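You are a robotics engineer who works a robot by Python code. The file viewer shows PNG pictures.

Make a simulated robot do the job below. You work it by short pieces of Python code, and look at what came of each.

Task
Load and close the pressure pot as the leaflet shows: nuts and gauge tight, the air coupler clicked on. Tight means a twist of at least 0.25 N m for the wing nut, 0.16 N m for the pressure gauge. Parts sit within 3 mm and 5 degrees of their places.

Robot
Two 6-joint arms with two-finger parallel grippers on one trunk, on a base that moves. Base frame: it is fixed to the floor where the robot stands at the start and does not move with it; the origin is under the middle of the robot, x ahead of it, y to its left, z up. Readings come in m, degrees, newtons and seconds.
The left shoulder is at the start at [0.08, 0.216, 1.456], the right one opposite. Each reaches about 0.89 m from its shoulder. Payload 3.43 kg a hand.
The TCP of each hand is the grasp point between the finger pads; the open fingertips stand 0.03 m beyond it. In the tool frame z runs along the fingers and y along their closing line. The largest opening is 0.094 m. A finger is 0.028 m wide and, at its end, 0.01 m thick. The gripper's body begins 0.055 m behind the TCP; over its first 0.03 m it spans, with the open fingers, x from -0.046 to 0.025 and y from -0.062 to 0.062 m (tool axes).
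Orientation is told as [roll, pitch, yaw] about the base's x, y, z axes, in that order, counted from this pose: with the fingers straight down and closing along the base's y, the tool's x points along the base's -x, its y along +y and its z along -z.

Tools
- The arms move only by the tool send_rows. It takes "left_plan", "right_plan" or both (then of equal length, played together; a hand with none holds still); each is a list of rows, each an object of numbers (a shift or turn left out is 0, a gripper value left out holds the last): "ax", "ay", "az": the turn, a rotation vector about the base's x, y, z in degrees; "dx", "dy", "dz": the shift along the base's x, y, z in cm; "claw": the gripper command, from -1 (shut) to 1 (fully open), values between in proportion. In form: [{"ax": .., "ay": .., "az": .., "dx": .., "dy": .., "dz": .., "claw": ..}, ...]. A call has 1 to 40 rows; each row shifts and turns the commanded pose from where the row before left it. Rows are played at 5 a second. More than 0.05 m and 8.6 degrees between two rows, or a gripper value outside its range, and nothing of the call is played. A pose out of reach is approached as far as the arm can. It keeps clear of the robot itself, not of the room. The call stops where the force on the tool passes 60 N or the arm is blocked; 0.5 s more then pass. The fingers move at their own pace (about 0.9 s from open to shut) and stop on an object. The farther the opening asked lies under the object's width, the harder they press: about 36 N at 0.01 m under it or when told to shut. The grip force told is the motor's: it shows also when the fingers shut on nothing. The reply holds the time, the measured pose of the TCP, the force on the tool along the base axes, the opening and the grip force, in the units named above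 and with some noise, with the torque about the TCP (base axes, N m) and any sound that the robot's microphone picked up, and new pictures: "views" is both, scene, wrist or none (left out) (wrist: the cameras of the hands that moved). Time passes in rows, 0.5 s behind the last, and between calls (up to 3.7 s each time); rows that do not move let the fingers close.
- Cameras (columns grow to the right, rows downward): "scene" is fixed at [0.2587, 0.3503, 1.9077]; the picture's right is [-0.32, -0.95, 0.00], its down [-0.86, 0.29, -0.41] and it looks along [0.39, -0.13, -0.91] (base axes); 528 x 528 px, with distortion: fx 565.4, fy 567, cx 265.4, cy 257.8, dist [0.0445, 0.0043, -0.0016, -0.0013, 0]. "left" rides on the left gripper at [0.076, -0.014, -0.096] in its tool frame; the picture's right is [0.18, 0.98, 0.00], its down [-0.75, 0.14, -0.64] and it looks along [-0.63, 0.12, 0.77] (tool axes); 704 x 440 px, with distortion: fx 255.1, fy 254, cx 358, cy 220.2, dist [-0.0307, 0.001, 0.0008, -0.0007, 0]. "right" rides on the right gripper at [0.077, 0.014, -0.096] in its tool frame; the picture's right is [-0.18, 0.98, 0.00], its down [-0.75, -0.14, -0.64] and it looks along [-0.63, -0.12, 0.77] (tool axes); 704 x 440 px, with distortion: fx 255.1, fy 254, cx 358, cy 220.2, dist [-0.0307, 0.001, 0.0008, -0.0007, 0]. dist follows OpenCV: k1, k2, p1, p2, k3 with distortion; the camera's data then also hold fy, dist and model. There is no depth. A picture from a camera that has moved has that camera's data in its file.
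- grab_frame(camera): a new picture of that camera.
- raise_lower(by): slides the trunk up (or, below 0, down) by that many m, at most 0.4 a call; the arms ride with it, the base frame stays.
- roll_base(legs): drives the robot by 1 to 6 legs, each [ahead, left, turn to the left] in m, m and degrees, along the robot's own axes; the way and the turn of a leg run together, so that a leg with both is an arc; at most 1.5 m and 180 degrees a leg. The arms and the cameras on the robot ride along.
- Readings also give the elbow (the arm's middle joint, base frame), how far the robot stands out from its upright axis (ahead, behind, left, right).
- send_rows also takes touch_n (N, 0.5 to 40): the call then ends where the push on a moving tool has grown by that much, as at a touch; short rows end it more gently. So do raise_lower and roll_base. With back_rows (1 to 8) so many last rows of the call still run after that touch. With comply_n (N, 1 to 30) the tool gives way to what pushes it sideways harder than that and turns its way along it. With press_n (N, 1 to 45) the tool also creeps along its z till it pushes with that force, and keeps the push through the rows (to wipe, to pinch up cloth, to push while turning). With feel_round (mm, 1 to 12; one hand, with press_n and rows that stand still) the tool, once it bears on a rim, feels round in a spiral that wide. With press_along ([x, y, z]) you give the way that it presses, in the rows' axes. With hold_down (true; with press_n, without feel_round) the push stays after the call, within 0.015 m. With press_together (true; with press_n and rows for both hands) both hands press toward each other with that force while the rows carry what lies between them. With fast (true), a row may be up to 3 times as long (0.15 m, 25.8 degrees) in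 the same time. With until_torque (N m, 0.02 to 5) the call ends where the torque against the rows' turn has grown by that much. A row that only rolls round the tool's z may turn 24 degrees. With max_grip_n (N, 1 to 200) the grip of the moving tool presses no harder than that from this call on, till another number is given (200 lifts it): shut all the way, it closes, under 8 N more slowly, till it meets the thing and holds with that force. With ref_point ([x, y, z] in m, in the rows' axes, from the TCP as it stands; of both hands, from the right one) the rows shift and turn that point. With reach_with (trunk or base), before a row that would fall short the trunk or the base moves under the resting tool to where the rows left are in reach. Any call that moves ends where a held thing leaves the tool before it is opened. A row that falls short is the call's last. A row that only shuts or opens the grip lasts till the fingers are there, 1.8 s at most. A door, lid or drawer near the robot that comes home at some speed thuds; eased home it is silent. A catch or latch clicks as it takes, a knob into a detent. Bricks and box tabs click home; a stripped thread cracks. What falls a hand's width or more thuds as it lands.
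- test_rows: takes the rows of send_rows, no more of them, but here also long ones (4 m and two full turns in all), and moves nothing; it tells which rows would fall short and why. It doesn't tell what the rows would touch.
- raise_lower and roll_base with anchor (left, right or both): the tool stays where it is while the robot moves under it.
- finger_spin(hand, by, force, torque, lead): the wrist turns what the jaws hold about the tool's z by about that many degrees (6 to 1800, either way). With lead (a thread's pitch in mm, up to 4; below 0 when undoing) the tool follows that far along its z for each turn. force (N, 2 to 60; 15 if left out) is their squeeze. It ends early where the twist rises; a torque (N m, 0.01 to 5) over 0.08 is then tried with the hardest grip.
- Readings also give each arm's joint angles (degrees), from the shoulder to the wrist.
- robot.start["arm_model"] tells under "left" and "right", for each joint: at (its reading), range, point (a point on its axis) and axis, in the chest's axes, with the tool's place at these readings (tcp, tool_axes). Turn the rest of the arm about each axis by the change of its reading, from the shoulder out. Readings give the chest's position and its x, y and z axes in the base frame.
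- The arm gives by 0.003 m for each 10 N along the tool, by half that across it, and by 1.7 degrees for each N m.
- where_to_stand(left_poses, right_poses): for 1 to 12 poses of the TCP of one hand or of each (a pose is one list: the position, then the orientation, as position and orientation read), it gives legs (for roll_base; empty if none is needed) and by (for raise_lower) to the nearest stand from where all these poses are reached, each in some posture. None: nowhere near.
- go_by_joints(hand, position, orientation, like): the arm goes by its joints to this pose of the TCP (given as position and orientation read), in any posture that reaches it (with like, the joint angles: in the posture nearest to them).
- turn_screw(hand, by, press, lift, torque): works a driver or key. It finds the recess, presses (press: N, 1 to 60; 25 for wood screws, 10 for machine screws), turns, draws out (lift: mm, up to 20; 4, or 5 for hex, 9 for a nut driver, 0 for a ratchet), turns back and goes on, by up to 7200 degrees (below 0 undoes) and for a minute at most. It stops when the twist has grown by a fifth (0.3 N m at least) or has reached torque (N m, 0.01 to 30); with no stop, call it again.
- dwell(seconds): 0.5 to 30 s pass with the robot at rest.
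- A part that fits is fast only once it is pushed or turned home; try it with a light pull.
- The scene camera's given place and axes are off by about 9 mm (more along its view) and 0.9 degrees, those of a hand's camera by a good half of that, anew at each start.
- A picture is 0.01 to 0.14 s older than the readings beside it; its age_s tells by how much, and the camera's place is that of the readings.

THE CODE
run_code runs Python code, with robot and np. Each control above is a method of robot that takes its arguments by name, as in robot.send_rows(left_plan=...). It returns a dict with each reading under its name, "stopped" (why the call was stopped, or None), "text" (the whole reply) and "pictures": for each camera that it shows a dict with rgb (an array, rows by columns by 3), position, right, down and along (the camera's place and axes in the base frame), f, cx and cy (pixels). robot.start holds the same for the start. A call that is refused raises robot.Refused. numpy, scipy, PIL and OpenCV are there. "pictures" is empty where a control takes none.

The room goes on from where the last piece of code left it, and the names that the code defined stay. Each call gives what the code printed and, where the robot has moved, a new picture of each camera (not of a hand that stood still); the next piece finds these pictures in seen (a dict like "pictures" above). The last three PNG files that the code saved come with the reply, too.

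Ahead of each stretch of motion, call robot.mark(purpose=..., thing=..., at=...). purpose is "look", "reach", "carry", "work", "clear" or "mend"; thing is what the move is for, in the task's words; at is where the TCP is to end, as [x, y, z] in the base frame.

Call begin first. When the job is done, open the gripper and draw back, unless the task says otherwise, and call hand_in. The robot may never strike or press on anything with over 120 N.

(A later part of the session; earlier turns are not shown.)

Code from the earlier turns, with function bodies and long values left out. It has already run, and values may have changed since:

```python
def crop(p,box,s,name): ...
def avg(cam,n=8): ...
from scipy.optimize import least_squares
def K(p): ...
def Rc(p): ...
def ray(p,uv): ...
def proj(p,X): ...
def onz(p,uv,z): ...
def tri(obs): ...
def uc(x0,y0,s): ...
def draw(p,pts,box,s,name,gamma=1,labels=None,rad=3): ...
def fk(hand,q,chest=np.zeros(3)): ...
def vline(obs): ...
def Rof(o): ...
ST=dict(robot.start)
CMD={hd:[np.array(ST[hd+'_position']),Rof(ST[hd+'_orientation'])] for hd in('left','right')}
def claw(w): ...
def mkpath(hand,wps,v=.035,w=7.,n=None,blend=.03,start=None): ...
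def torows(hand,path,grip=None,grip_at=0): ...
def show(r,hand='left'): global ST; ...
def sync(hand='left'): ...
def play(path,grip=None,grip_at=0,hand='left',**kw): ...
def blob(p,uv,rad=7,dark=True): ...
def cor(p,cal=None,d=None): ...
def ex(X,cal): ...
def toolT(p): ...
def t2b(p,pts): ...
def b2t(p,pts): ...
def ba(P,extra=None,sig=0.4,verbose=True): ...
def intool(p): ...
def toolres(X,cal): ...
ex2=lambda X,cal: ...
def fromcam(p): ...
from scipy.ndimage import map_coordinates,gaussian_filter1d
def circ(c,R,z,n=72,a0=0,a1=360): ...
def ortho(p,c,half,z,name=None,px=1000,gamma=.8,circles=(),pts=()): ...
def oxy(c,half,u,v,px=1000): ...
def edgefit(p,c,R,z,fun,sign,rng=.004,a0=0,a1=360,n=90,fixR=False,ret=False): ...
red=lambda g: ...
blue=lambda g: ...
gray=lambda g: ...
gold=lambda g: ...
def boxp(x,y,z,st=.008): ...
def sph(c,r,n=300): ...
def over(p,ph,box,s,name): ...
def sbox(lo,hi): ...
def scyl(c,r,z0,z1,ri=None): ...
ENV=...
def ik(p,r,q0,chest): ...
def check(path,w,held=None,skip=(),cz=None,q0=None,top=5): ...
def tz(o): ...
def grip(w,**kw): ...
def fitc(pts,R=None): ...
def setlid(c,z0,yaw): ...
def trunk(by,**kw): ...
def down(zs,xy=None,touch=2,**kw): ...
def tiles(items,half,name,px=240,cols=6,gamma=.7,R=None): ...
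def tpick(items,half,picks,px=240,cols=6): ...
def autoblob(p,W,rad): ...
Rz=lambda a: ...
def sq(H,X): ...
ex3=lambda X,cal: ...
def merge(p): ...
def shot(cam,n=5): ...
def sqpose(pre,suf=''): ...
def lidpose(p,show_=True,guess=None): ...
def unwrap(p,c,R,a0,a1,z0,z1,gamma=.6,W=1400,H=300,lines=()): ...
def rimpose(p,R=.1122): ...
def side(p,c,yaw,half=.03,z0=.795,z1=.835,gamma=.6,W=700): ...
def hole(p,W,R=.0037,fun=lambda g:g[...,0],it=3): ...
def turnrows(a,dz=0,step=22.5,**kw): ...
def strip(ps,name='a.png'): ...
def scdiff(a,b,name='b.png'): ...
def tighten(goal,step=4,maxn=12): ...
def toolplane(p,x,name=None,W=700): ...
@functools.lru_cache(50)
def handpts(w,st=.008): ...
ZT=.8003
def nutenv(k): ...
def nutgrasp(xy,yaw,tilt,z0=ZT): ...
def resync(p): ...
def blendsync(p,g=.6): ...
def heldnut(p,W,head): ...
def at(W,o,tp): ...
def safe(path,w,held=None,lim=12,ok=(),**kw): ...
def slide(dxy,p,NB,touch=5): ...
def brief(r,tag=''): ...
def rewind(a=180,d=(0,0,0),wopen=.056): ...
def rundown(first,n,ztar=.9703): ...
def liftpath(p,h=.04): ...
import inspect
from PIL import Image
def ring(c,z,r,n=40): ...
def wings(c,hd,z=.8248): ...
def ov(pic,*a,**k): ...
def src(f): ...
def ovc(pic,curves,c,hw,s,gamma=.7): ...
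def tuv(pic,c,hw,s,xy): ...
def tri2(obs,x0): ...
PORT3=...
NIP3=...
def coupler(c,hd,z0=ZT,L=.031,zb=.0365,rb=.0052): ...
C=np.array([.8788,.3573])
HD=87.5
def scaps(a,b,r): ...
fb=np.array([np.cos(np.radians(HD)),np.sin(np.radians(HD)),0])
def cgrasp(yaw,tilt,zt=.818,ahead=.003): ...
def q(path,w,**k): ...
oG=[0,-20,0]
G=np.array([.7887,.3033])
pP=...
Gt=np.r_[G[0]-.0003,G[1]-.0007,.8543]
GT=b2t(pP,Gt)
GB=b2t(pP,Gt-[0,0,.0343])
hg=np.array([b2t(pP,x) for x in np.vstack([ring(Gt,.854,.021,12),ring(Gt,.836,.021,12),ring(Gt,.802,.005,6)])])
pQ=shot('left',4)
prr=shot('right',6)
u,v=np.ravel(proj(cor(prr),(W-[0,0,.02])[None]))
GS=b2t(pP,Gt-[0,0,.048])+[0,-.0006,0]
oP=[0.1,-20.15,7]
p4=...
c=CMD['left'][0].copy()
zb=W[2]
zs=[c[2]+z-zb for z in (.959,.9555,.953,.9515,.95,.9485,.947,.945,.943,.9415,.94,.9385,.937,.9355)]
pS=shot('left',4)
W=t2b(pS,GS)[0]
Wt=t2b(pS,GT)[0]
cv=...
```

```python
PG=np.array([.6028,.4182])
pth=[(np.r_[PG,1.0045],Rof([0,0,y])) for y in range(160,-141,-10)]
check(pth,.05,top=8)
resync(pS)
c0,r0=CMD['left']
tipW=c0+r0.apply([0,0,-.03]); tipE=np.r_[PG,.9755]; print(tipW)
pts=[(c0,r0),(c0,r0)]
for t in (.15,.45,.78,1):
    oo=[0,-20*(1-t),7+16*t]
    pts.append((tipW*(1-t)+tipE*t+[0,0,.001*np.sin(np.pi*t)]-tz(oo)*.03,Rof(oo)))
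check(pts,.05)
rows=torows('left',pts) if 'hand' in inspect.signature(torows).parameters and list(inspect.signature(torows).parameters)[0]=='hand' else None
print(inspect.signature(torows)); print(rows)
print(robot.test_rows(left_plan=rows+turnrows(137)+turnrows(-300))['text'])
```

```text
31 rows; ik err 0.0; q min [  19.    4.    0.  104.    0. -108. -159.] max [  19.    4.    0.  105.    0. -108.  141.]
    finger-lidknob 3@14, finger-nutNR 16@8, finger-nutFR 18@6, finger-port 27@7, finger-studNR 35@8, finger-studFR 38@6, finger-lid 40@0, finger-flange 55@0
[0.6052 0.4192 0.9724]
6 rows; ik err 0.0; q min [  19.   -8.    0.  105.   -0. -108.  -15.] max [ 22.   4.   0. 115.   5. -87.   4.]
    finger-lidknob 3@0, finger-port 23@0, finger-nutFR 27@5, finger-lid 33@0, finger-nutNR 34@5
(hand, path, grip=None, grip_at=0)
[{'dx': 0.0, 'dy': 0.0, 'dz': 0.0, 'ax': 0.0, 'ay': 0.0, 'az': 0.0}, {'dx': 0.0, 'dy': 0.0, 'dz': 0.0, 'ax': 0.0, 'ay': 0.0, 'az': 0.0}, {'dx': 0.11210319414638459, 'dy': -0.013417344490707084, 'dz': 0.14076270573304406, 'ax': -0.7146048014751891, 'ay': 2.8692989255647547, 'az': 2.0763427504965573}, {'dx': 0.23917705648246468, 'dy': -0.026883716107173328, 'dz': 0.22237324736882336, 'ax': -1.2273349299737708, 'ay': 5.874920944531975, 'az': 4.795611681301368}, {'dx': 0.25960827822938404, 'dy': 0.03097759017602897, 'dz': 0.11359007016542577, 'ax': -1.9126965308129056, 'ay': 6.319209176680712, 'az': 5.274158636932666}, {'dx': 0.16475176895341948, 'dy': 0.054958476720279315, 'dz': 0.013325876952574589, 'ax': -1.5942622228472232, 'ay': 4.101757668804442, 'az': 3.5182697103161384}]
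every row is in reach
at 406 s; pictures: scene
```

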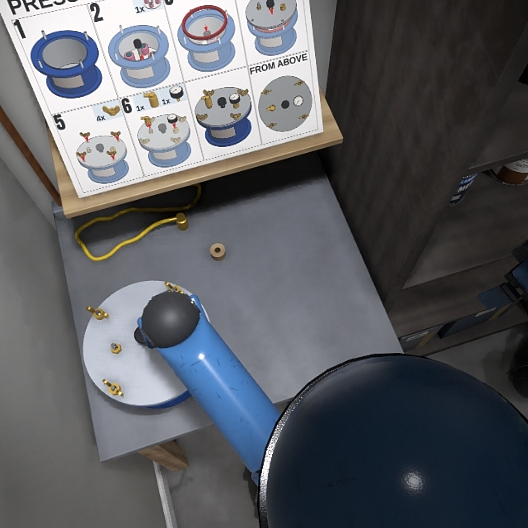

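```python
robot.mark(purpose="work",thing="pressure gauge",at=[PG[0],PG[1],1.006])
tipE=np.r_[PG,.9768]
pts=[(c0,r0),(c0,r0)]
for t in (.15,.45,.78,1):
    oo=[0,-20*(1-t),7+15*t]
    pts.append((tipW*(1-t)+tipE*t+[0,0,.001*np.sin(np.pi*t)]-tz(oo)*.03,Rof(oo)))
for y in (36,57,80,103,126,146,158): pts.append((pts[-1][0],Rof([0,0,y])))
rows=torows('left',pts,grip=.049)
print([round(float(np.linalg.norm([w_['ax'],w_['ay'],w_['az']])),1) for w_ in rows])
r=play(pts,grip=.049)
pT=shot('left',4)
def dial(pic,z,name=None):
    im=ortho(pic,PG,.026,z,px=400,gamma=.8)
    return im
cv=[ring(PG,.991,.0203),ring(PG,.973,.021),np.r_[PG,.991]]
Image.fromarray(np.hstack([ovc(pT,cv,np.r_[PG,.985],67,3)[:400],dial(pT,.991)]).astype('uint8')).save('o2.png')
print(b2t(pT,np.r_[PG,.985]))
```

```text
[0.0, 0.0, 3.5, 7.5, 8.2, 5.5, 14.0, 21.0, 23.0, 23.0, 23.0, 20.0, 12.0]
t: 409.4 | left_position: [0.6027, 0.4187, 1.006] | left_orientation: [-0.1, -0.2, 158.0] | left_ft_force: [-0.6, -0.1, -0.2] | left_wrist_torque: [-0.02, -0.01, 0.0] | left_grip_width: 0.0488 | left_finger_force: 0.1 | left_joint angles: [19.3, 3.9, 0.0, 104.8, -0.2, -108.8, 138.6] | left joints allow a turn about the tool's z of: [310.0, -30.0] | chest position: [0.1686, 0.0785, 1.5038]  
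   off cmd mm [-0.1  0.5 -0.8] deg [ 0.17  0.15 -0.  ]
   pose by picture [0.6036 0.4173 1.0064] [ -0.17  -0.23 158.01]
[-0.0003  0.      0.0212]
at 409 s; pictures: scene, left, o2.png
```

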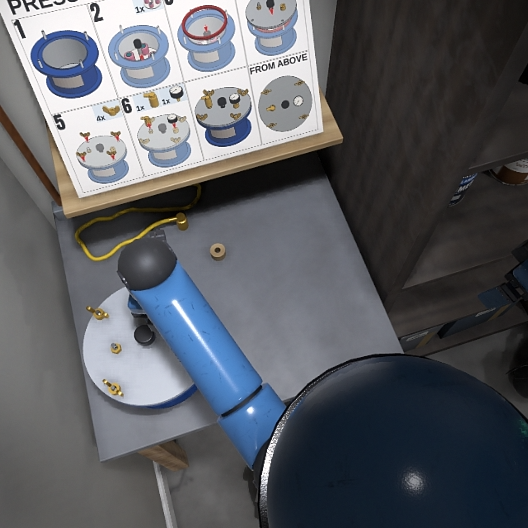

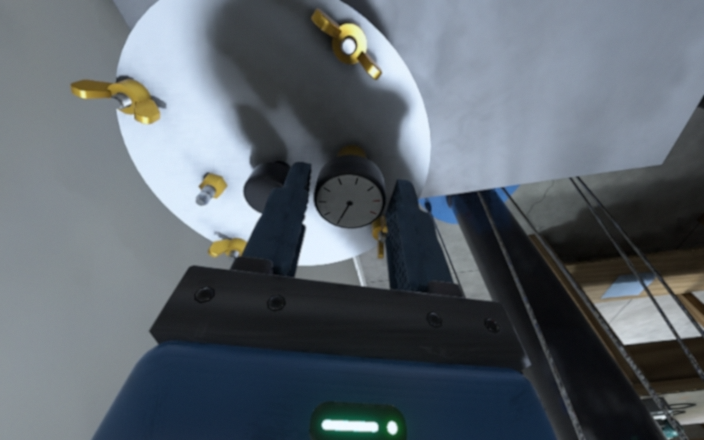

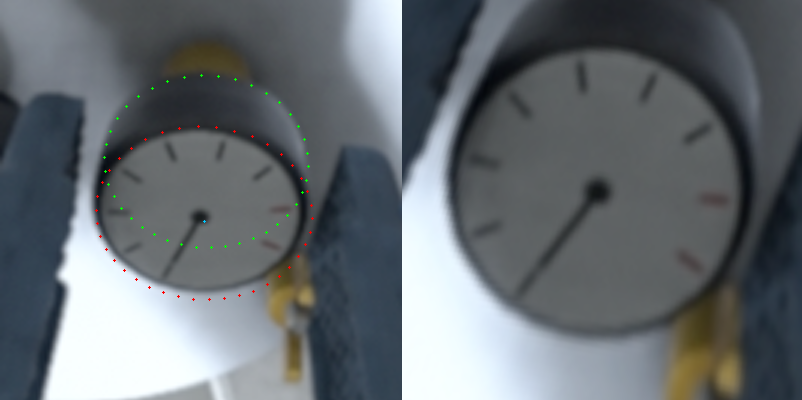

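```python
r=brief(robot.send_rows(left_plan=[{'claw':-1}],max_grip_n=13),'close')
print(r['left_finger_force'])
r=brief(robot.send_rows(left_plan=turnrows(-294,step=21),press_n=2.5,until_torque=.10),'turn')
pU=shot('left',4)
Image.fromarray(np.hstack([ovc(pU,cv,np.r_[PG,.985],67,3)[:400],dial(pU,.991)]).astype('uint8')).save('o2.png')
```

```text
close 410.9 [0.6031, 0.419, 1.0064] [-0.1, -0.2, 158.0] F [0.9, 3.5, 0.7] T [0.03, 0.01, -0.01] 0.0401  []
11.1
turn 414.5 [0.6029, 0.4193, 1.0058] [0.1, 0.1, -136.2] F [1.3, 2.3, 0.2] T [0.06, -0.01, 0.05] 0.0401  []
   pose by picture [0.6032 0.4188 1.007 ] [   0.09    0.15 -136.19]
at 415 s; pictures: scene, left, o2.png
```

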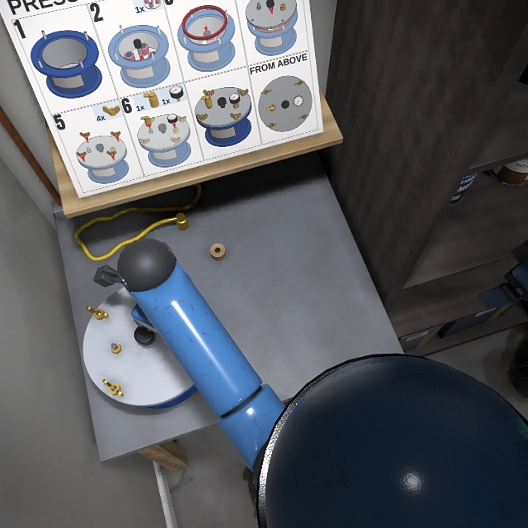

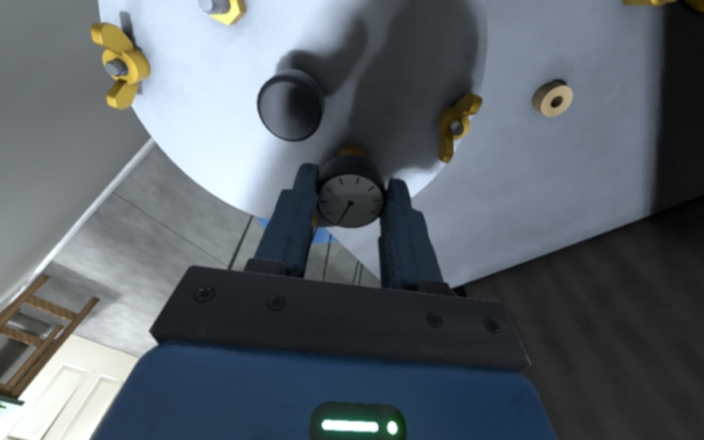

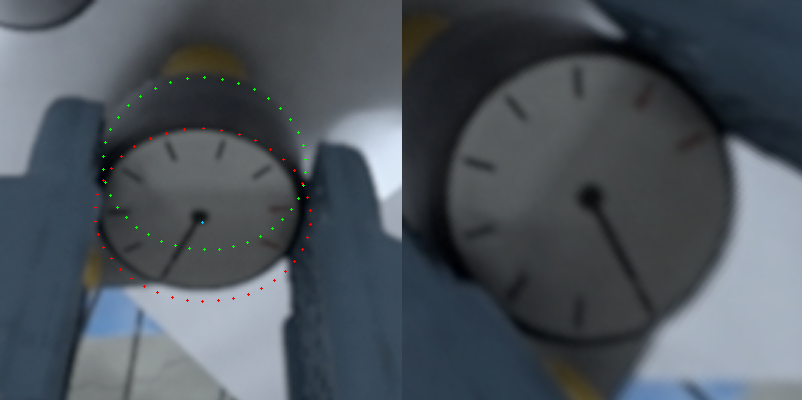

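```python
from scipy.ndimage import map_coordinates as mc, gaussian_filter as gf
def dialfit(pic):
    g_=pic['rgb'].astype(float).mean(2); cp=cor(pic)
    u,v=np.ravel(proj(cp,np.r_[PG,.988][None])); u=int(round(u));v=int(round(v))
    sub=gf(g_,1.3)[v-9:v+10,u-9:u+10]; j,i=np.unravel_index(sub.argmin(),sub.shape)
    s3=gf(g_,1.3)[v-9+j-1:v-9+j+2,u-9+i-1:u-9+i+2]
    du=.5*(s3[1,0]-s3[1,2])/(s3[1,0]-2*s3[1,1]+s3[1,2]);dv=.5*(s3[0,1]-s3[2,1])/(s3[0,1]-2*s3[1,1]+s3[2,1])
    uv=np.array([u-9+i+du,v-9+j+dv])
    z=least_squares(lambda z:np.ravel(proj(cp,np.r_[PG,z[0]][None]))-uv,[.988]).x[0]
    c_=onz(cp,uv,z); A=np.arange(0,360,1.);R_=np.linspace(.004,.012,9)
    P=np.array([[c_[0]+rr*np.cos(np.radians(a)),c_[1]+rr*np.sin(np.radians(a)),z] for a in A for rr in R_])
    U=proj(cp,P); val=mc(g_,[U[:,1],U[:,0]],order=1).reshape(360,-1).mean(1)
    a=(A[gaussian_filter1d(val,2,mode='wrap').argmin()]-135+180)%360-180
    print('   dial z %.4f turned %.0f'%(z,a)); return z,a
dialfit(pT);dialfit(pU)
def gback(a):
    dz=float(np.clip(1.0062-ST['left_position'][2],-.001,.003))*.7
    rows=[{'claw':claw(.049)}]+turnrows(a,dz=dz,step=23)+[{'claw':-1}]
    return brief(robot.send_rows(left_plan=rows),'back')
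gs=[]
for i in range(2):
    r=gback(294)
    if r['stopped'] or not .039<r['left_grip_width']<.042: break
    r=brief(robot.send_rows(left_plan=turnrows(-294,step=21),press_n=2.5,until_torque=.10),'turn')
    gs.append(shot('left',4)); dialfit(gs[-1])
    if r['stopped']: break
```

```text
dial z 0.9900 turned 8
   dial z 0.9894 turned 73
back 419.7 [0.603, 0.4191, 1.0044] [-0.1, -0.2, 158.1] F [0.9, 3.2, 0.2] T [-0.03, 0.0, 0.02] 0.0402  []
turn 423.5 [0.6046, 0.4189, 1.0029] [0.0, -0.1, -136.0] F [0.6, 1.4, 0.9] T [0.12, 0.07, 0.05] 0.0402  []
   pose by picture [0.6038 0.4185 1.0044] [   0.07   -0.1  -135.95]
   dial z 0.9868 turned 139
back 428.4 [0.6028, 0.419, 1.0072] [-0.2, -0.4, 157.9] F [0.3, 3.1, 0.8] T [-0.02, 0.02, -0.08] 0.0405  []
turn 432.1 [0.603, 0.4183, 1.0047] [-0.1, 0.3, -136.1] F [-0.5, 3.0, 2.3] T [0.06, -0.01, 0.05] 0.0405  []
   pose by picture [0.6027 0.4168 1.0052] [  -0.      0.12 -136.1 ]
   dial z 0.9873 turned -155
at 432 s; pictures: scene
```

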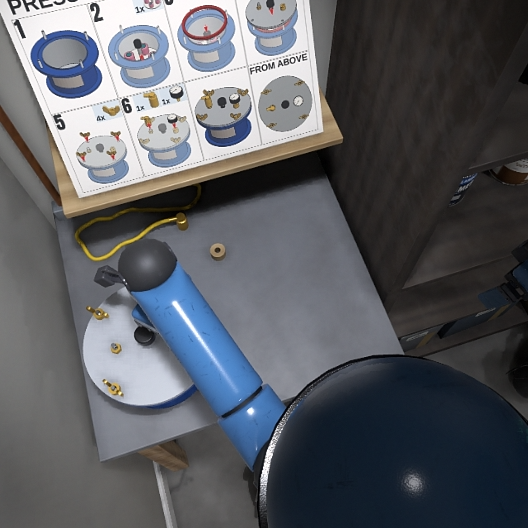

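```python
r=gback(294)
if not r['stopped'] and .039<r['left_grip_width']<.042:
    r=brief(robot.send_rows(left_plan=turnrows(-168,step=21)+turnrows(-13)+turnrows(-40,step=8)+turnrows(-13)+turnrows(-60,step=20),press_n=2.5,until_torque=.09),'turn')
    gs.append(shot('left',4)); dialfit(gs[-1])
```

```text
back 437.6 [0.6043, 0.4179, 1.0054] [-0.2, -0.2, 158.3] F [-0.1, 3.8, 0.9] T [0.01, 0.02, 0.0] 0.0402  []
turn 440.4 [0.6022, 0.4173, 1.0048] [0.3, -0.2, -21.3] F [1.1, 2.7, 1.3] T [0.07, 0.01, -0.16] 0.0402 stopped in row 11 (left hand): the torque grew by the amount asked; th []
   pose by picture [0.6014 0.4169 1.0049] [  0.26  -0.07 -21.4 ]
   dial z 0.9855 turned 24
at 440 s; pictures: scene, left
```

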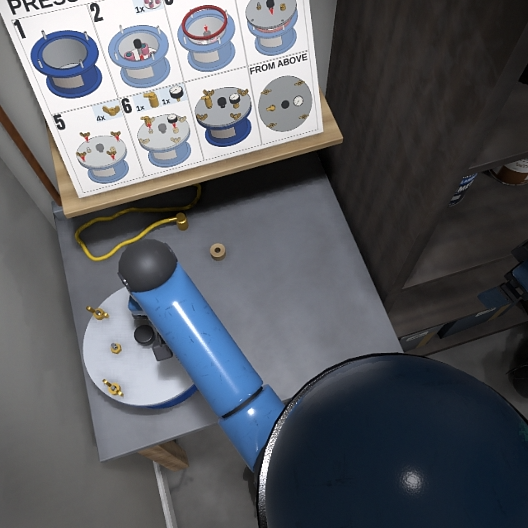

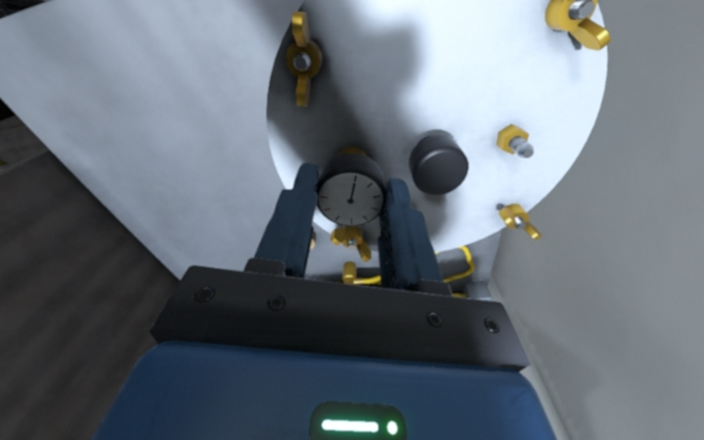

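```python
def tstep(a,**k):
    r=brief(robot.send_rows(left_plan=[{'az':-a,'claw':-1}],**k),'t')
    return r
r=tstep(3,max_grip_n=26)
for i in range(10):
    T=r['left_wrist_torque'][2]
    if T>=.235 or r['stopped']: break
    r=tstep(3 if T<.13 else 2)
gs.append(shot('left',4)); dialfit(gs[-1]); print(r['text'])
```

```text
t 441.2 [0.6022, 0.4173, 1.0048] [0.4, -0.1, -23.5] F [1.8, 3.3, -0.6] T [-0.01, -0.02, 0.18] 0.0398  []
t 441.9 [0.6022, 0.4173, 1.0048] [0.5, -0.1, -25.4] F [0.5, 2.2, 0.6] T [-0.02, 0.0, 0.23] 0.0398  []
t 442.4 [0.6022, 0.4173, 1.0048] [0.2, -0.1, -27.4] F [-0.1, 0.8, 1.1] T [0.02, -0.04, 0.23] 0.0398  []
t 442.9 [0.6022, 0.4173, 1.0048] [0.2, -0.1, -29.2] F [0.6, 0.8, -0.8] T [0.01, 0.0, 0.22] 0.0398  []
t 443.4 [0.6022, 0.4173, 1.0048] [0.3, 0.0, -31.3] F [0.3, 2.9, 0.0] T [-0.01, 0.01, 0.3] 0.0398  []
   pose by picture [0.6021 0.4175 1.0055] [  0.29  -0.08 -31.29]
   dial z 0.9864 turned 14
t: 443.4
left_position: [0.6022, 0.4173, 1.0048]
left_orientation: [0.3, 0.0, -31.3]
left_ft_force: [0.3, 2.9, 0.0]
left_wrist_torque: [-0.01, 0.01, 0.3]
left_grip_width: 0.0398
left_finger_force: 20.6
left_joint angles: [19.3, 3.6, 0.0, 104.8, -0.2, -108.1, -50.6]
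left_elbow: [0.3059, 0.3137, 1.1456]
right_position: [0.4813, -0.135, 1.0274]
right_orientation: [0.1, -12.0, 20.0]
right_ft_force: [0.0, -1.4, 0.7]
right_wrist_torque: [0.02, -0.01, 0.03]
right_grip_width: 0.0943
right_finger_force: 0.0
right_joint angles: [4.0, -25.3, 0.0, 134.2, 5.0, -97.8, -22.9]
right_elbow: [0.1281, -0.1288, 1.1581]
left joints allow a turn about the tool's z of: [120.0, -220.0]
trunk travel left (down, up): [-0.835, 0.005]
robot x, y, heading: [0.1697, 0.0771, -0.1]
stands out: [0.481, 0.375, 0.394, 0.374]
chest position: [0.1706, 0.0795, 1.5037]
chest axes: [[1.0, 0.0001, -0.0003], [-0.0001, 1.0, -0.0005], [0.0003, 0.0005, 1.0]]
at 443 s; pictures: scene, left
```

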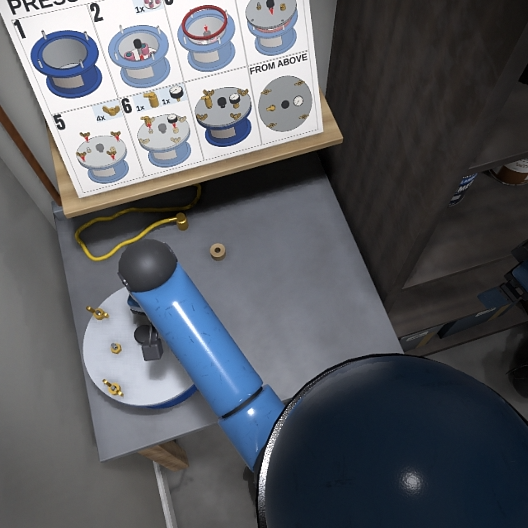

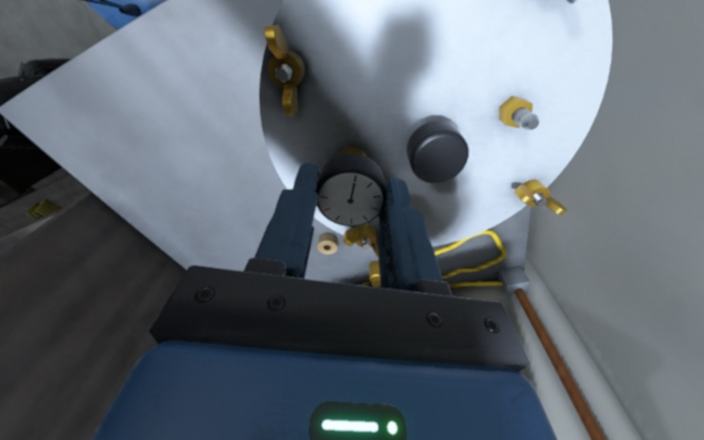

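```python
ENV['gaugeon']=scyl(PG,.0215,.951,.987)
gC,oC=cgrasp(53,35,zt=.816,ahead=-.002)
for cz in (1.39,1.37,1.35): print(cz,q([(gC,Rof(oC))],.024,skip=('coupler',),cz=cz,top=6)); print(cz,q([(gC+[0,0,.012],Rof(oC))],.044,cz=cz,top=6))
P1=np.array([.715,.305,1.045]); DZ=.134
p1=liftpath(gs[-1],.036); print([np.round(x[0],4) for x in p1])
p2=mkpath('left',[([.63,.385,1.05],[0,-8,-12]),(P1,oC)],start=p1[-1],w=8)
print(q(p2,.05))
for d in (0,.04,.08,.11,DZ): print(q([(P1-[0,0,d],Rof(oC))],.05,cz=1.504-d))
fC=np.array([np.cos(np.radians(53)),np.sin(np.radians(53)),0])
hC=gC-.03*fC+[0,0,.018]
p3=mkpath('left',[([.80,.30,.885],oC),(hC,oC)],start=(P1-[0,0,DZ],Rof(oC)),v=.028)
print(q(p3,.05,cz=1.37,top=8))
p4=mkpath('left',[(gC,oC)],start=p3[-1],v=.01)
print(q(p4,.046,cz=1.37,top=8))
```

```text
1.39  ik err 0.0 [ -5.  38.   0.  37. -34. -60.  72.]     finger-barb 4@0, finger-hose 6@0, finger-table 8@0, forearm-shelf 31@0, ball-shelf 36@0, finger-gauge 47@0
1.39  ik err 0.0 [ -5.  36.   0.  42. -33. -62.  69.]     finger-barb 7@0, finger-coupler 10@0, finger-hose 11@0, finger-table 20@0, forearm-shelf 21@0, ball-shelf 24@0
1.37  ik err 0.0 [ -5.  36.   0.  45. -33. -64.  68.]     finger-barb 4@0, finger-hose 6@0, finger-table 8@0, forearm-shelf 34@0, ball-shelf 36@0, finger-gauge 47@0
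1.37  ik err 0.0 [ -5.  35.   0.  49. -32. -67.  66.]     finger-barb 7@0, finger-coupler 10@0, finger-hose 11@0, finger-table 20@0, forearm-shelf 23@0, ball-shelf 24@0
1.35  ik err 0.0 [ -5.  34.   0.  51. -32. -68.  65.]     finger-barb 4@0, finger-hose 6@0, finger-table 8@0, forearm-shelf 35@0, ball-shelf 36@0, finger-gauge 47@0
1.35  ik err 0.0 [ -5.  34.   0.  54. -31. -70.  64.]     finger-barb 7@0, finger-coupler 10@0, finger-hose 11@0, finger-table 20@0, ball-shelf 24@0, forearm-shelf 24@0
[array([0.6022, 0.4174, 1.0051]), array([0.6022, 0.4174, 1.0091]), array([0.6022, 0.4174, 1.0211]), array([0.6022, 0.4174, 1.0331]), array([0.6022, 0.4174, 1.0411])]
 ik err 0.0 [ -12.    2.    0.  100.  -31. -114.  -47.]     finger-gaugeon 25@0, rail-shelf 41@12, finger-lidknob 42@0, finger-shelf 45@12, body-shelf 55@12
 ik err 0.0 [-12.   8.   0.  99. -31. -91.  60.]     rail-shelf 41@0, finger-shelf 45@0, body-shelf 55@0, rail-leaflet 63@0, body-leaflet 70@0
 ik err 0.0 [-12.   8.   0.  99. -31. -91.  60.]     rail-shelf 46@0, finger-nutFR 48@0, body-shelf 48@0, finger-shelf 60@0, finger-lid 66@0
 ik err 0.0 [-12.   8.   0.  99. -31. -91.  60.]     finger-nutFR 39@0, finger-lid 49@0, finger-flange 55@0, finger-studFR 59@0, body-shelf 60@0
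 ik err 0.0 [-12.   8.   0.  99. -31. -91.  60.]     finger-nutFR 41@0, finger-lid 45@0, finger-flange 47@0, finger-studFR 59@0, rail-nutFR 65@0
 ik err 0.0 [-12.   8.   0.  99. -31. -91.  60.]     finger-flange 45@0, finger-lid 47@0, finger-nutFR 47@0, rail-nutFR 56@0, finger-studFR 61@0
 ik err 0.0 [-12.  10.   0.  57. -32. -90.  60.]     ball-shelf 16@5, forearm-shelf 17@5, finger-coupler 20@6, finger-gauge 24@4, finger-table 26@6, finger-barb 30@6, finger-hose 33@6, ball-leaflet 39@5
 ik err 0.0 [ -7.  31.   0.  45. -33. -71.  67.]     finger-table 8@5, finger-coupler 11@4, finger-barb 12@5, finger-hose 14@5, ball-shelf 20@0, forearm-shelf 21@0, finger-gauge 32@0, ball-leaflet 40@0
at 443 s; pictures: none, as the robot has not moved
```

```python
robot.mark(purpose="clear",thing="pressure gauge",at=[PG[0],PG[1],1.041])
p1=liftpath(gs[-1],.036); p1=[p1[0]]+p1
r=play(p1,grip=.05,max_grip_n=200)
robot.mark(purpose="reach",thing="air coupler",at=list(gC))
oA=[0,-37,53]
p2=mkpath('left',[([.63,.385,1.05],[0,-8,-12]),(P1,oA)],w=8)
if not r['stopped'] and safe(p2,.05):
    r=play(p2)
    if not r['stopped']:
        r=trunk(-.13)
        pV=shot('left',3); blendsync(pV,.8)
        p3=mkpath('left',[([.79,.305,.88],oA),(hC,[0,-36,53])],v=.028)
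        if not r['stopped'] and safe(p3,.05,lim=14):
            r=play(p3)
            pW=shot('left',4)
            Image.fromarray(ovc(pW,coupler(C,HD,L=.025,zb=.0375),np.r_[C,.825],70,6,.6)).save('o2.png')
```

```text
t: 445.3 | left_position: [0.603, 0.4186, 1.0403] | left_orientation: [0.3, -0.1, -31.8] | left_ft_force: [0.2, 0.5, -0.4] | left_wrist_torque: [0.01, -0.02, 0.01] | left_grip_width: 0.0498 | left_finger_force: 0.1 | left_joint angles: [19.3, 5.0, 0.0, 109.8, -0.2, -114.5, -51.2] | left joints allow a turn about the tool's z of: [120.0, -220.0] | chest position: [0.1704, 0.0788, 1.5046]  
   off cmd mm [ 0.8437  1.2006 -0.8396] deg [-0.03 -0.05 -0.51]
14 rows; ik err 0.0; q min [ -13.    2.    0.   99.  -33. -114.  -47.] max [ 19.   8.   0. 113.   3. -89.  61.]
    finger-gaugeon 25@0, finger-lidknob 41@0, rail-shelf 43@13, finger-shelf 45@13, body-shelf 56@13, finger-nutNR 56@0, finger-nutFR 57@8, finger-port 62@0
t: 448.5 | left_position: [0.7155, 0.3053, 1.0445] | left_orientation: [0.3, -37.4, 52.2] | left_ft_force: [-1.3, 0.4, -0.5] | left_wrist_torque: [-0.01, -0.01, 0.0] | left_grip_width: 0.0498 | left_finger_force: 0.0 | left_joint angles: [-12.7, 7.7, 0.0, 99.4, -33.4, -89.6, 60.1] | left joints allow a turn about the tool's z of: [230.0, -110.0] | chest position: [0.1705, 0.0788, 1.5046]  
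   off cmd mm [ 0.5  0.3 -0.5] deg [ 0.46 -0.05 -0.62]
t: 450.6 | left_position: [0.7154, 0.3052, 0.9152] | left_orientation: [0.3, -37.4, 52.1] | left_ft_force: [-1.0, 0.0, -0.4] | left_wrist_torque: [-0.02, 0.03, 0.04] | left_grip_width: 0.0498 | left_finger_force: 0.1 | left_joint angles: [-12.7, 7.8, 0.0, 99.6, -33.3, -89.7, 59.8] | chest position: [0.169, 0.079, 1.3734]  
   trunk moved -0.13 [-0.705, 0.135]
   pose by picture [0.715  0.3047 0.9158] [  0.34 -37.31  52.09]
7 rows; ik err 0.0; q min [-12.   9.   0.  55. -33. -89.  60.] max [ -8.  31.   0.  97. -33. -70.  68.]
    finger-coupler 20@6, ball-shelf 21@5, forearm-shelf 21@5, finger-gauge 22@4, finger-table 26@6, finger-barb 30@6, finger-hose 33@6, ball-leaflet 42@6
t: 452.5 | left_position: [0.8496, 0.3191, 0.8567] | left_orientation: [0.4, -36.1, 53.0] | left_ft_force: [-0.1, 0.0, -0.1] | left_wrist_torque: [0.02, 0.0, -0.02] | left_grip_width: 0.0498 | left_finger_force: 0.1 | left_joint angles: [-7.9, 31.1, 0.0, 55.0, -33.3, -70.3, 68.0] | left joints allow a turn about the tool's z of: [240.0, -100.0] | chest position: [0.1692, 0.0789, 1.3734]  
   off cmd mm [ 0.4137  1.0987 -1.8746] deg [0.27 0.2  0.24]
   pose by picture [0.8499 0.3173 0.8582] [  0.19 -36.1   53.03]
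at 452 s; pictures: scene, right, left, o2.png
```

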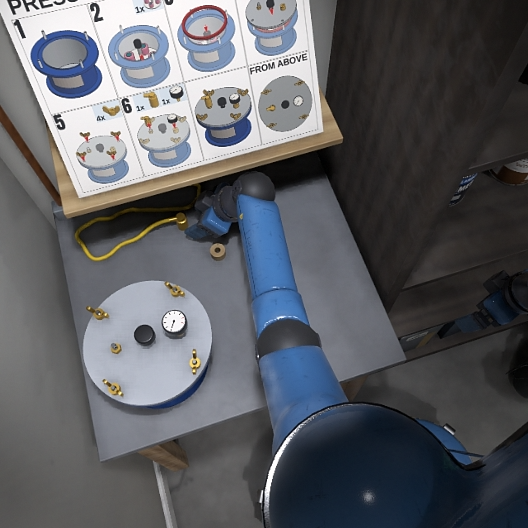

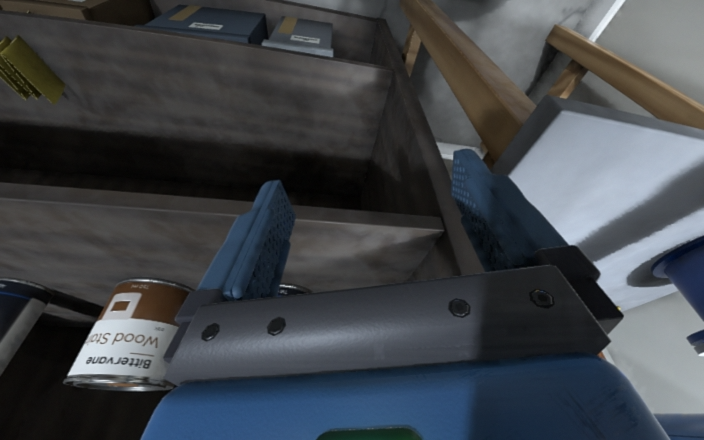

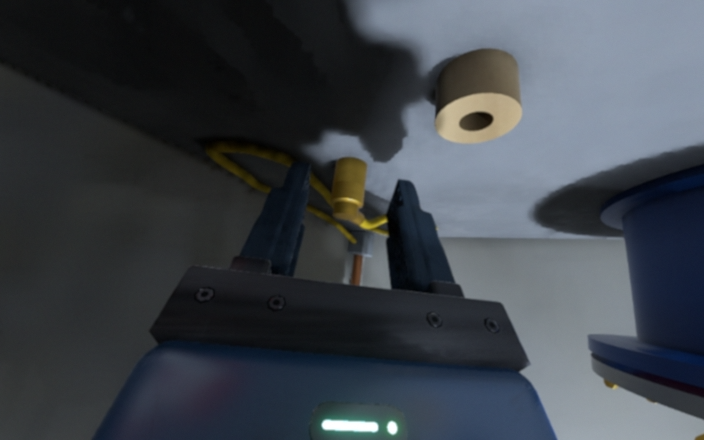

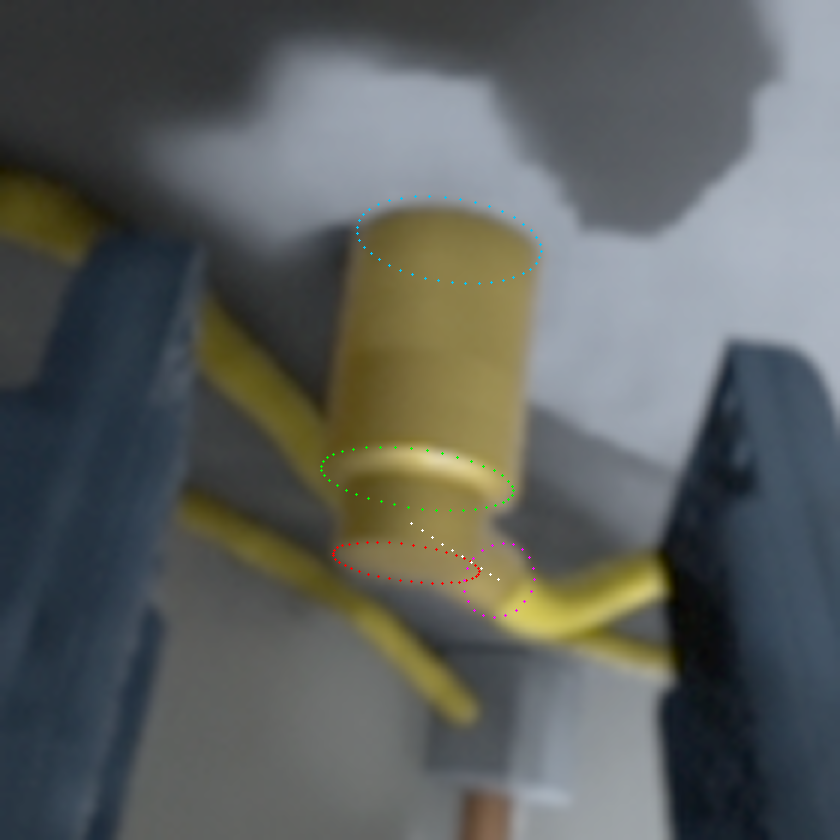

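```python
blendsync(pW,.7)
gC,oC=cgrasp(53,35,zt=.816,ahead=-.001)
p4=mkpath('left',[(gC,oC)],v=.012)
if safe(p4,.04,lim=5):
    r=play(p4,grip=.04)
    if not r['stopped'] and np.linalg.norm(r['left_ft_force'])<3:
        r=grip(0)
        pX=shot('left',5)
        Image.fromarray(ovc(pX,coupler(C,HD,L=.025,zb=.0375),np.r_[C,.825],60,7,.6)).save('o2.png')
```

```text
5 rows; ik err 0.0; q min [ -8.  32.   0.  43. -33. -69.  68.] max [ -5.  36.   0.  53. -33. -63.  69.]
    finger-table 8@4, finger-coupler 8@2, finger-barb 9@4, finger-hose 12@4, ball-shelf 23@0, forearm-shelf 24@0, finger-gauge 33@0, ball-leaflet 43@0
t: 453.9 | left_position: [0.8681, 0.3423, 0.8402] | left_orientation: [-0.1, -34.8, 52.9] | left_ft_force: [0.2, 0.3, -0.3] | left_wrist_torque: [-0.01, 0.0, 0.05] | left_grip_width: 0.0399 | left_finger_force: 0.1 | left_joint angles: [-4.7, 36.0, 0.0, 43.8, -32.5, -63.4, 68.2] | left joints allow a turn about the tool's z of: [240.0, -100.0] | chest position: [0.1691, 0.0792, 1.3734]  
   off cmd mm [ 0.2574 -0.459  -0.3746] deg [-0.21  0.06 -0.16]
t: 454.6 | left_position: [0.8683, 0.3423, 0.84] | left_orientation: [0.0, -34.8, 52.9] | left_ft_force: [-0.2, -0.1, -0.1] | left_mean force: [-0.01, -0.03, 0.06] | left_wrist_torque: [0.0, 0.04, 0.0] | left_grip_width: 0.023 | left_finger_force: 36.0 | left_joint angles: [-4.7, 36.0, 0.0, 43.7, -32.6, -63.3, 68.3] | left joints allow a turn about the tool's z of: [240.0, -100.0] | chest position: [0.1691, 0.079, 1.3734]  
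   pose by picture [0.8677 0.3418 0.8402] [ -0.05 -34.81  52.85]
at 455 s; pictures: scene, left, o2.png
```

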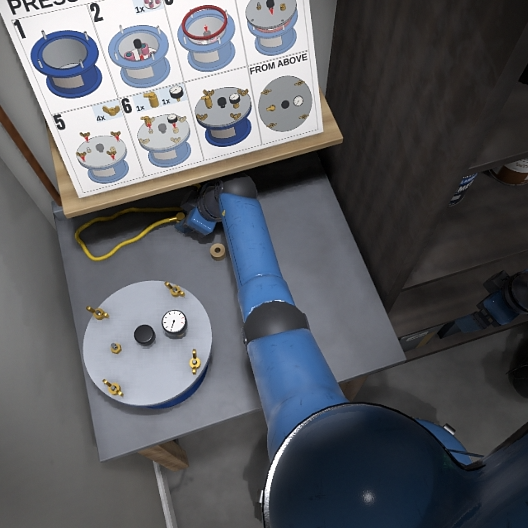

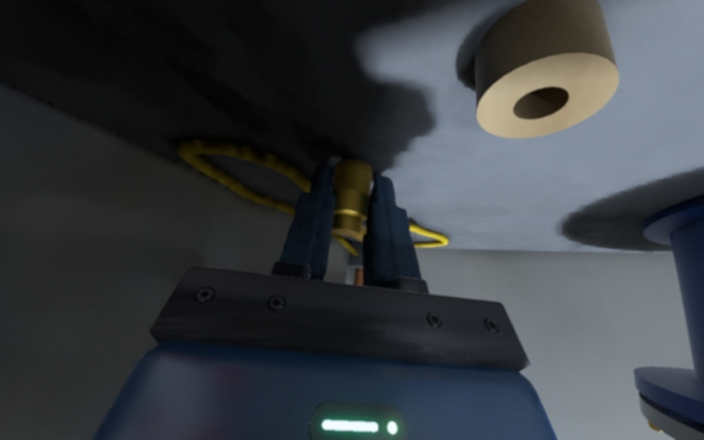

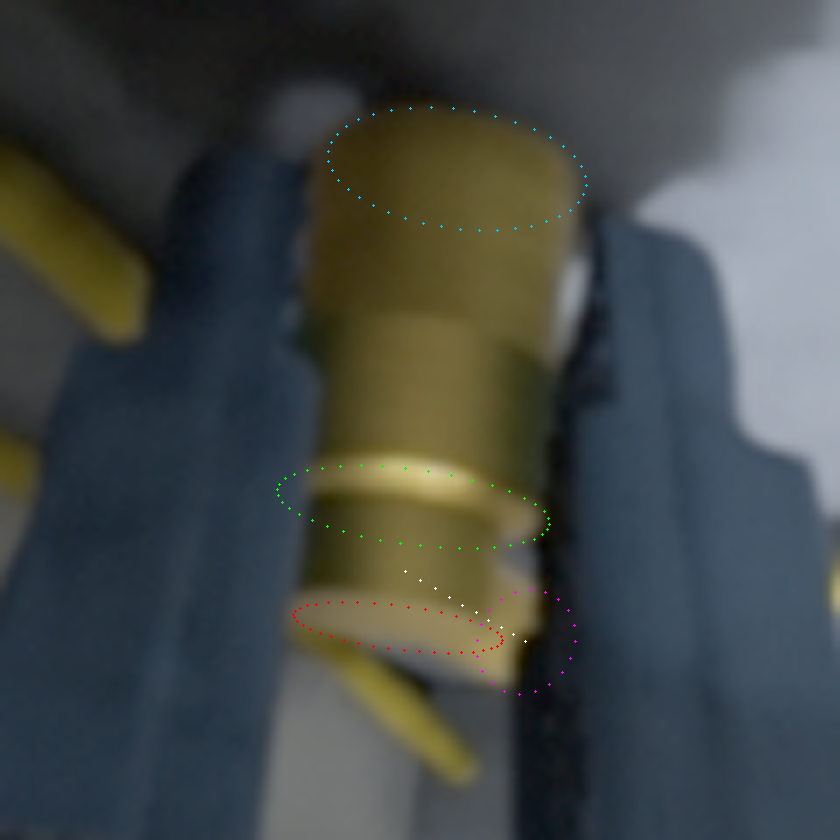

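```python
CB=b2t(pX,np.r_[C,ZT]); print(CB); CB[1]-=.0009
oN=pX['ori']+np.array([0,0,90.3-HD]); oK=pX['ori'].copy(); print(oN)
hc=np.array([b2t(pX,x) for x in np.vstack([ring(C,ZT,.012,10),ring(C,.832,.012,10),np.r_[C,.8375]+.03*fb])])
ENV.pop('coupler');ENV.pop('barb');ENV.pop('hose')
blendsync(pX,.7)
def cw(x,y,z,o): return (at(np.array([x,y,z]),o,CB),o)
wps=[cw(C[0]-.002,C[1],ZT+.013,oK),cw(.80,.362,.835,oK),cw(.745,.358,.87,oK),cw(.725,.362,.96,oK),cw(.715,.40,.998,oK),cw(.705,.50,1.0,oN),cw(.66,.54,.995,oN),cw(NIP3[0]+.004,NIP3[1],.985,oN),cw(NIP3[0],NIP3[1],NIP3[2]+.012,oN)]
p5=mkpath('left',wps,v=.026,blend=.015)
check(p5,.023,held=hc,top=14)
pe=[cw(NIP3[0],NIP3[1],.94,oN)]; pe=[(pe[0][0],Rof(oN))]
check(pe,.04,top=8)
print(robot.test_rows(left_plan=torows('left',p5+pe))['text'])
```

```text
[0.0074 0.0006 0.0433]
[ -0.0537 -34.8109  55.654 ]
23 rows; ik err 0.0; q min [  -6.   -1.    0.   47.  -32. -105.   24.] max [ 24.  35.   0. 130. -18. -65.  67.]
    held-table 9@0, held-nip 13@22, finger-table 16@0, finger-lidknob 18@22, ball-shelf 19@1, forearm-shelf 20@1, finger-nutFR 22@10, finger-nip 22@22, rail-nutFR 22@6, held-nutFR 24@11, held-lidknob 26@22, finger-nutNL 29@22, held-nutFL 33@20, finger-gauge 34@4
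1 rows; ik err 0.0; q min [ 24.  -3.   0. 126. -17. -92.  26.] max [ 24.  -3.   0. 126. -17. -92.  26.]
    finger-lidknob -3@0, finger-nutNL 8@0, finger-lid 13@0, finger-nip 14@0, finger-nutFL 23@0, rail-gaugeon 24@0, finger-studNL 28@0, finger-flange 29@0
every row is in reach
at 455 s; pictures: scene
```

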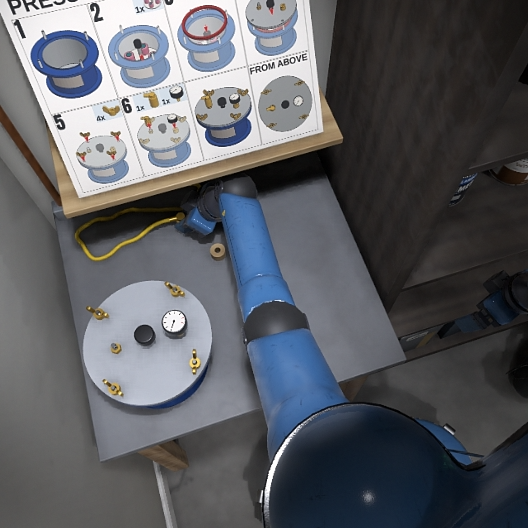

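```python
ENV['lidknob']=scyl((PORT3[:2]+NIP3[:2])/2,.017,.935,.971)
ENV['barb']=scaps(np.r_[C,.8375]+.012*fb,np.r_[C,.8375]+.035*fb,.0055)
for yaw in (53,60,64,68):
  for tilt,zt,ah in ((35,.816,-.001),(35,.818,.001),(34,.819,.003)):
    g_,o_=cgrasp(yaw,tilt,zt=zt,ahead=ah)
    Rzz=Rof([0,0,90.3-HD]); ge=np.r_[NIP3[:2],.941]+Rzz.apply(g_-np.r_[C,ZT])
    print(yaw,tilt,zt,ah,q([(g_,Rof(o_))],.023,skip=('table',),top=3),'|',q([(ge,Rzz*Rof(o_))],.03,top=2).split(']')[1])
```

```text
53 35 0.816 -0.001  ik err 0.0 [ -5.  36.   0.  43. -33. -63.  69.]     finger-barb 3@0, forearm-shelf 33@0, ball-shelf 36@0 |      finger-lidknob 0@0, finger-nip 9@0
53 35 0.818 0.001  ik err 0.0 [ -5.  37.   0.  43. -33. -63.  68.]     finger-barb 1@0, forearm-shelf 31@0, ball-shelf 34@0 |      finger-lidknob 2@0, finger-nip 9@0
53 34 0.819 0.003  ik err 0.0 [ -4.  37.   0.  43. -32. -63.  67.]     finger-barb -1@0, forearm-shelf 27@0, ball-shelf 30@0 |      finger-lidknob 5@0, finger-nip 9@0
60 35 0.816 -0.001  ik err 0.0 [ -6.  41.   0.  34. -36. -64.  79.]     finger-barb 4@0, forearm-shelf 27@0, ball-shelf 36@0 |      finger-lidknob 3@0, finger-nip 9@0
60 35 0.818 0.001  ik err 0.0 [ -5.  41.   0.  34. -35. -64.  78.]     finger-barb 2@0, forearm-shelf 25@0, ball-shelf 34@0 |      finger-lidknob 5@0, finger-nip 9@0
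60 34 0.819 0.003  ik err 0.0 [ -5.  42.   0.  34. -34. -64.  77.]     finger-barb 1@0, forearm-shelf 21@0, ball-shelf 30@0 |      finger-lidknob 7@0, finger-nip 9@0
64 35 0.816 -0.001  ik err 0.0 [ -6.  46.   0.  25. -37. -63.  85.]     finger-barb 5@0, forearm-shelf 20@0, ball-shelf 36@0 |      finger-lidknob 3@0, finger-nip 9@0
64 35 0.818 0.001  ik err 0.0 [ -6.  46.   0.  26. -37. -63.  84.]     finger-barb 3@0, forearm-shelf 19@0, ball-shelf 34@0 |      finger-lidknob 5@0, finger-nip 9@0
64 34 0.819 0.003  ik err 0.0 [ -5.  46.   0.  26. -36. -63.  83.]     finger-barb 2@0, forearm-shelf 15@0, ball-shelf 30@0 |      finger-lidknob 8@0, finger-nip 9@0
68 35 0.816 -0.001  ik err 2.7 [ -6.  52.   0.  12. -39. -60.  93.]     finger-barb 6@0, forearm-shelf 11@0, forearm-leaflet 34@0 |      finger-lidknob 3@0, finger-nip 9@0
68 35 0.818 0.001  ik err 2.3 [ -6.  52.   0.  12. -39. -60.  93.]     finger-barb 4@0, forearm-shelf 9@0, forearm-leaflet 32@0 |      finger-lidknob 6@0, finger-nip 9@0
68 34 0.819 0.003  ik err 1.9 [ -5.  52.   0.  12. -38. -60.  91.]     finger-barb 3@0, forearm-shelf 5@0, forearm-leaflet 28@0 |      finger-lidknob 9@0, finger-nip 9@0
at 455 s; pictures: none, as the robot has not moved
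```

```python
gC,oC=cgrasp(61,34,zt=.819,ahead=.002)
robot.mark(purpose="reach",thing="air coupler",at=list(gC))
c0,r0=CMD['left']
pts=[(c0,r0),(c0,r0)]+mkpath('left',[(gC,oC)],v=.004,w=4)
r=play(pts,grip=.032)
pY0=shot('left',3)
r=grip(0)
pY=shot('left',5)
Image.fromarray(np.hstack([ovc(p_,coupler(C,HD,L=.025,zb=.0375),np.r_[C,.825],50,6,.6) for p_ in (pY0,pY)])).save('o2.png')
print(b2t(pY,np.r_[C,ZT]))
```

```text
t: 456.6 | left_position: [0.8706, 0.3443, 0.8446] | left_orientation: [-0.4, -33.8, 61.5] | left_ft_force: [0.7, -0.4, -0.1] | left_wrist_torque: [0.01, -0.03, 0.0] | left_grip_width: 0.0314 | left_finger_force: 0.1 | left_joint angles: [-5.0, 41.3, 0.0, 35.1, -34.0, -65.1, 77.8] | left joints allow a turn about the tool's z of: [250.0, -90.0] | chest position: [0.1693, 0.079, 1.3734]  
   off cmd mm [-1.0366 -0.0768  0.7289] deg [-0.34 -0.19  0.28]
   pose by picture [0.8701 0.3432 0.8439] [ -0.44 -33.96  61.33]
t: 457.4 | left_position: [0.8708, 0.3443, 0.8443] | left_orientation: [-0.6, -33.8, 61.2] | left_ft_force: [-0.4, -0.1, 0.0] | left_mean force: [-0.02, -0.24, 0.03] | left_wrist_torque: [0.01, 0.0, 0.01] | left_grip_width: 0.0226 | left_finger_force: 36.3 | left_joint angles: [-5.0, 41.4, 0.0, 34.7, -34.1, -64.9, 77.9] | left joints allow a turn about the tool's z of: [250.0, -90.0] | chest position: [0.1692, 0.079, 1.3734]  
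   pose by picture [0.8704 0.3432 0.8436] [ -0.43 -33.94  61.32]
[ 0.0112 -0.0004  0.0451]
at 457 s; pictures: scene, left, o2.png
```

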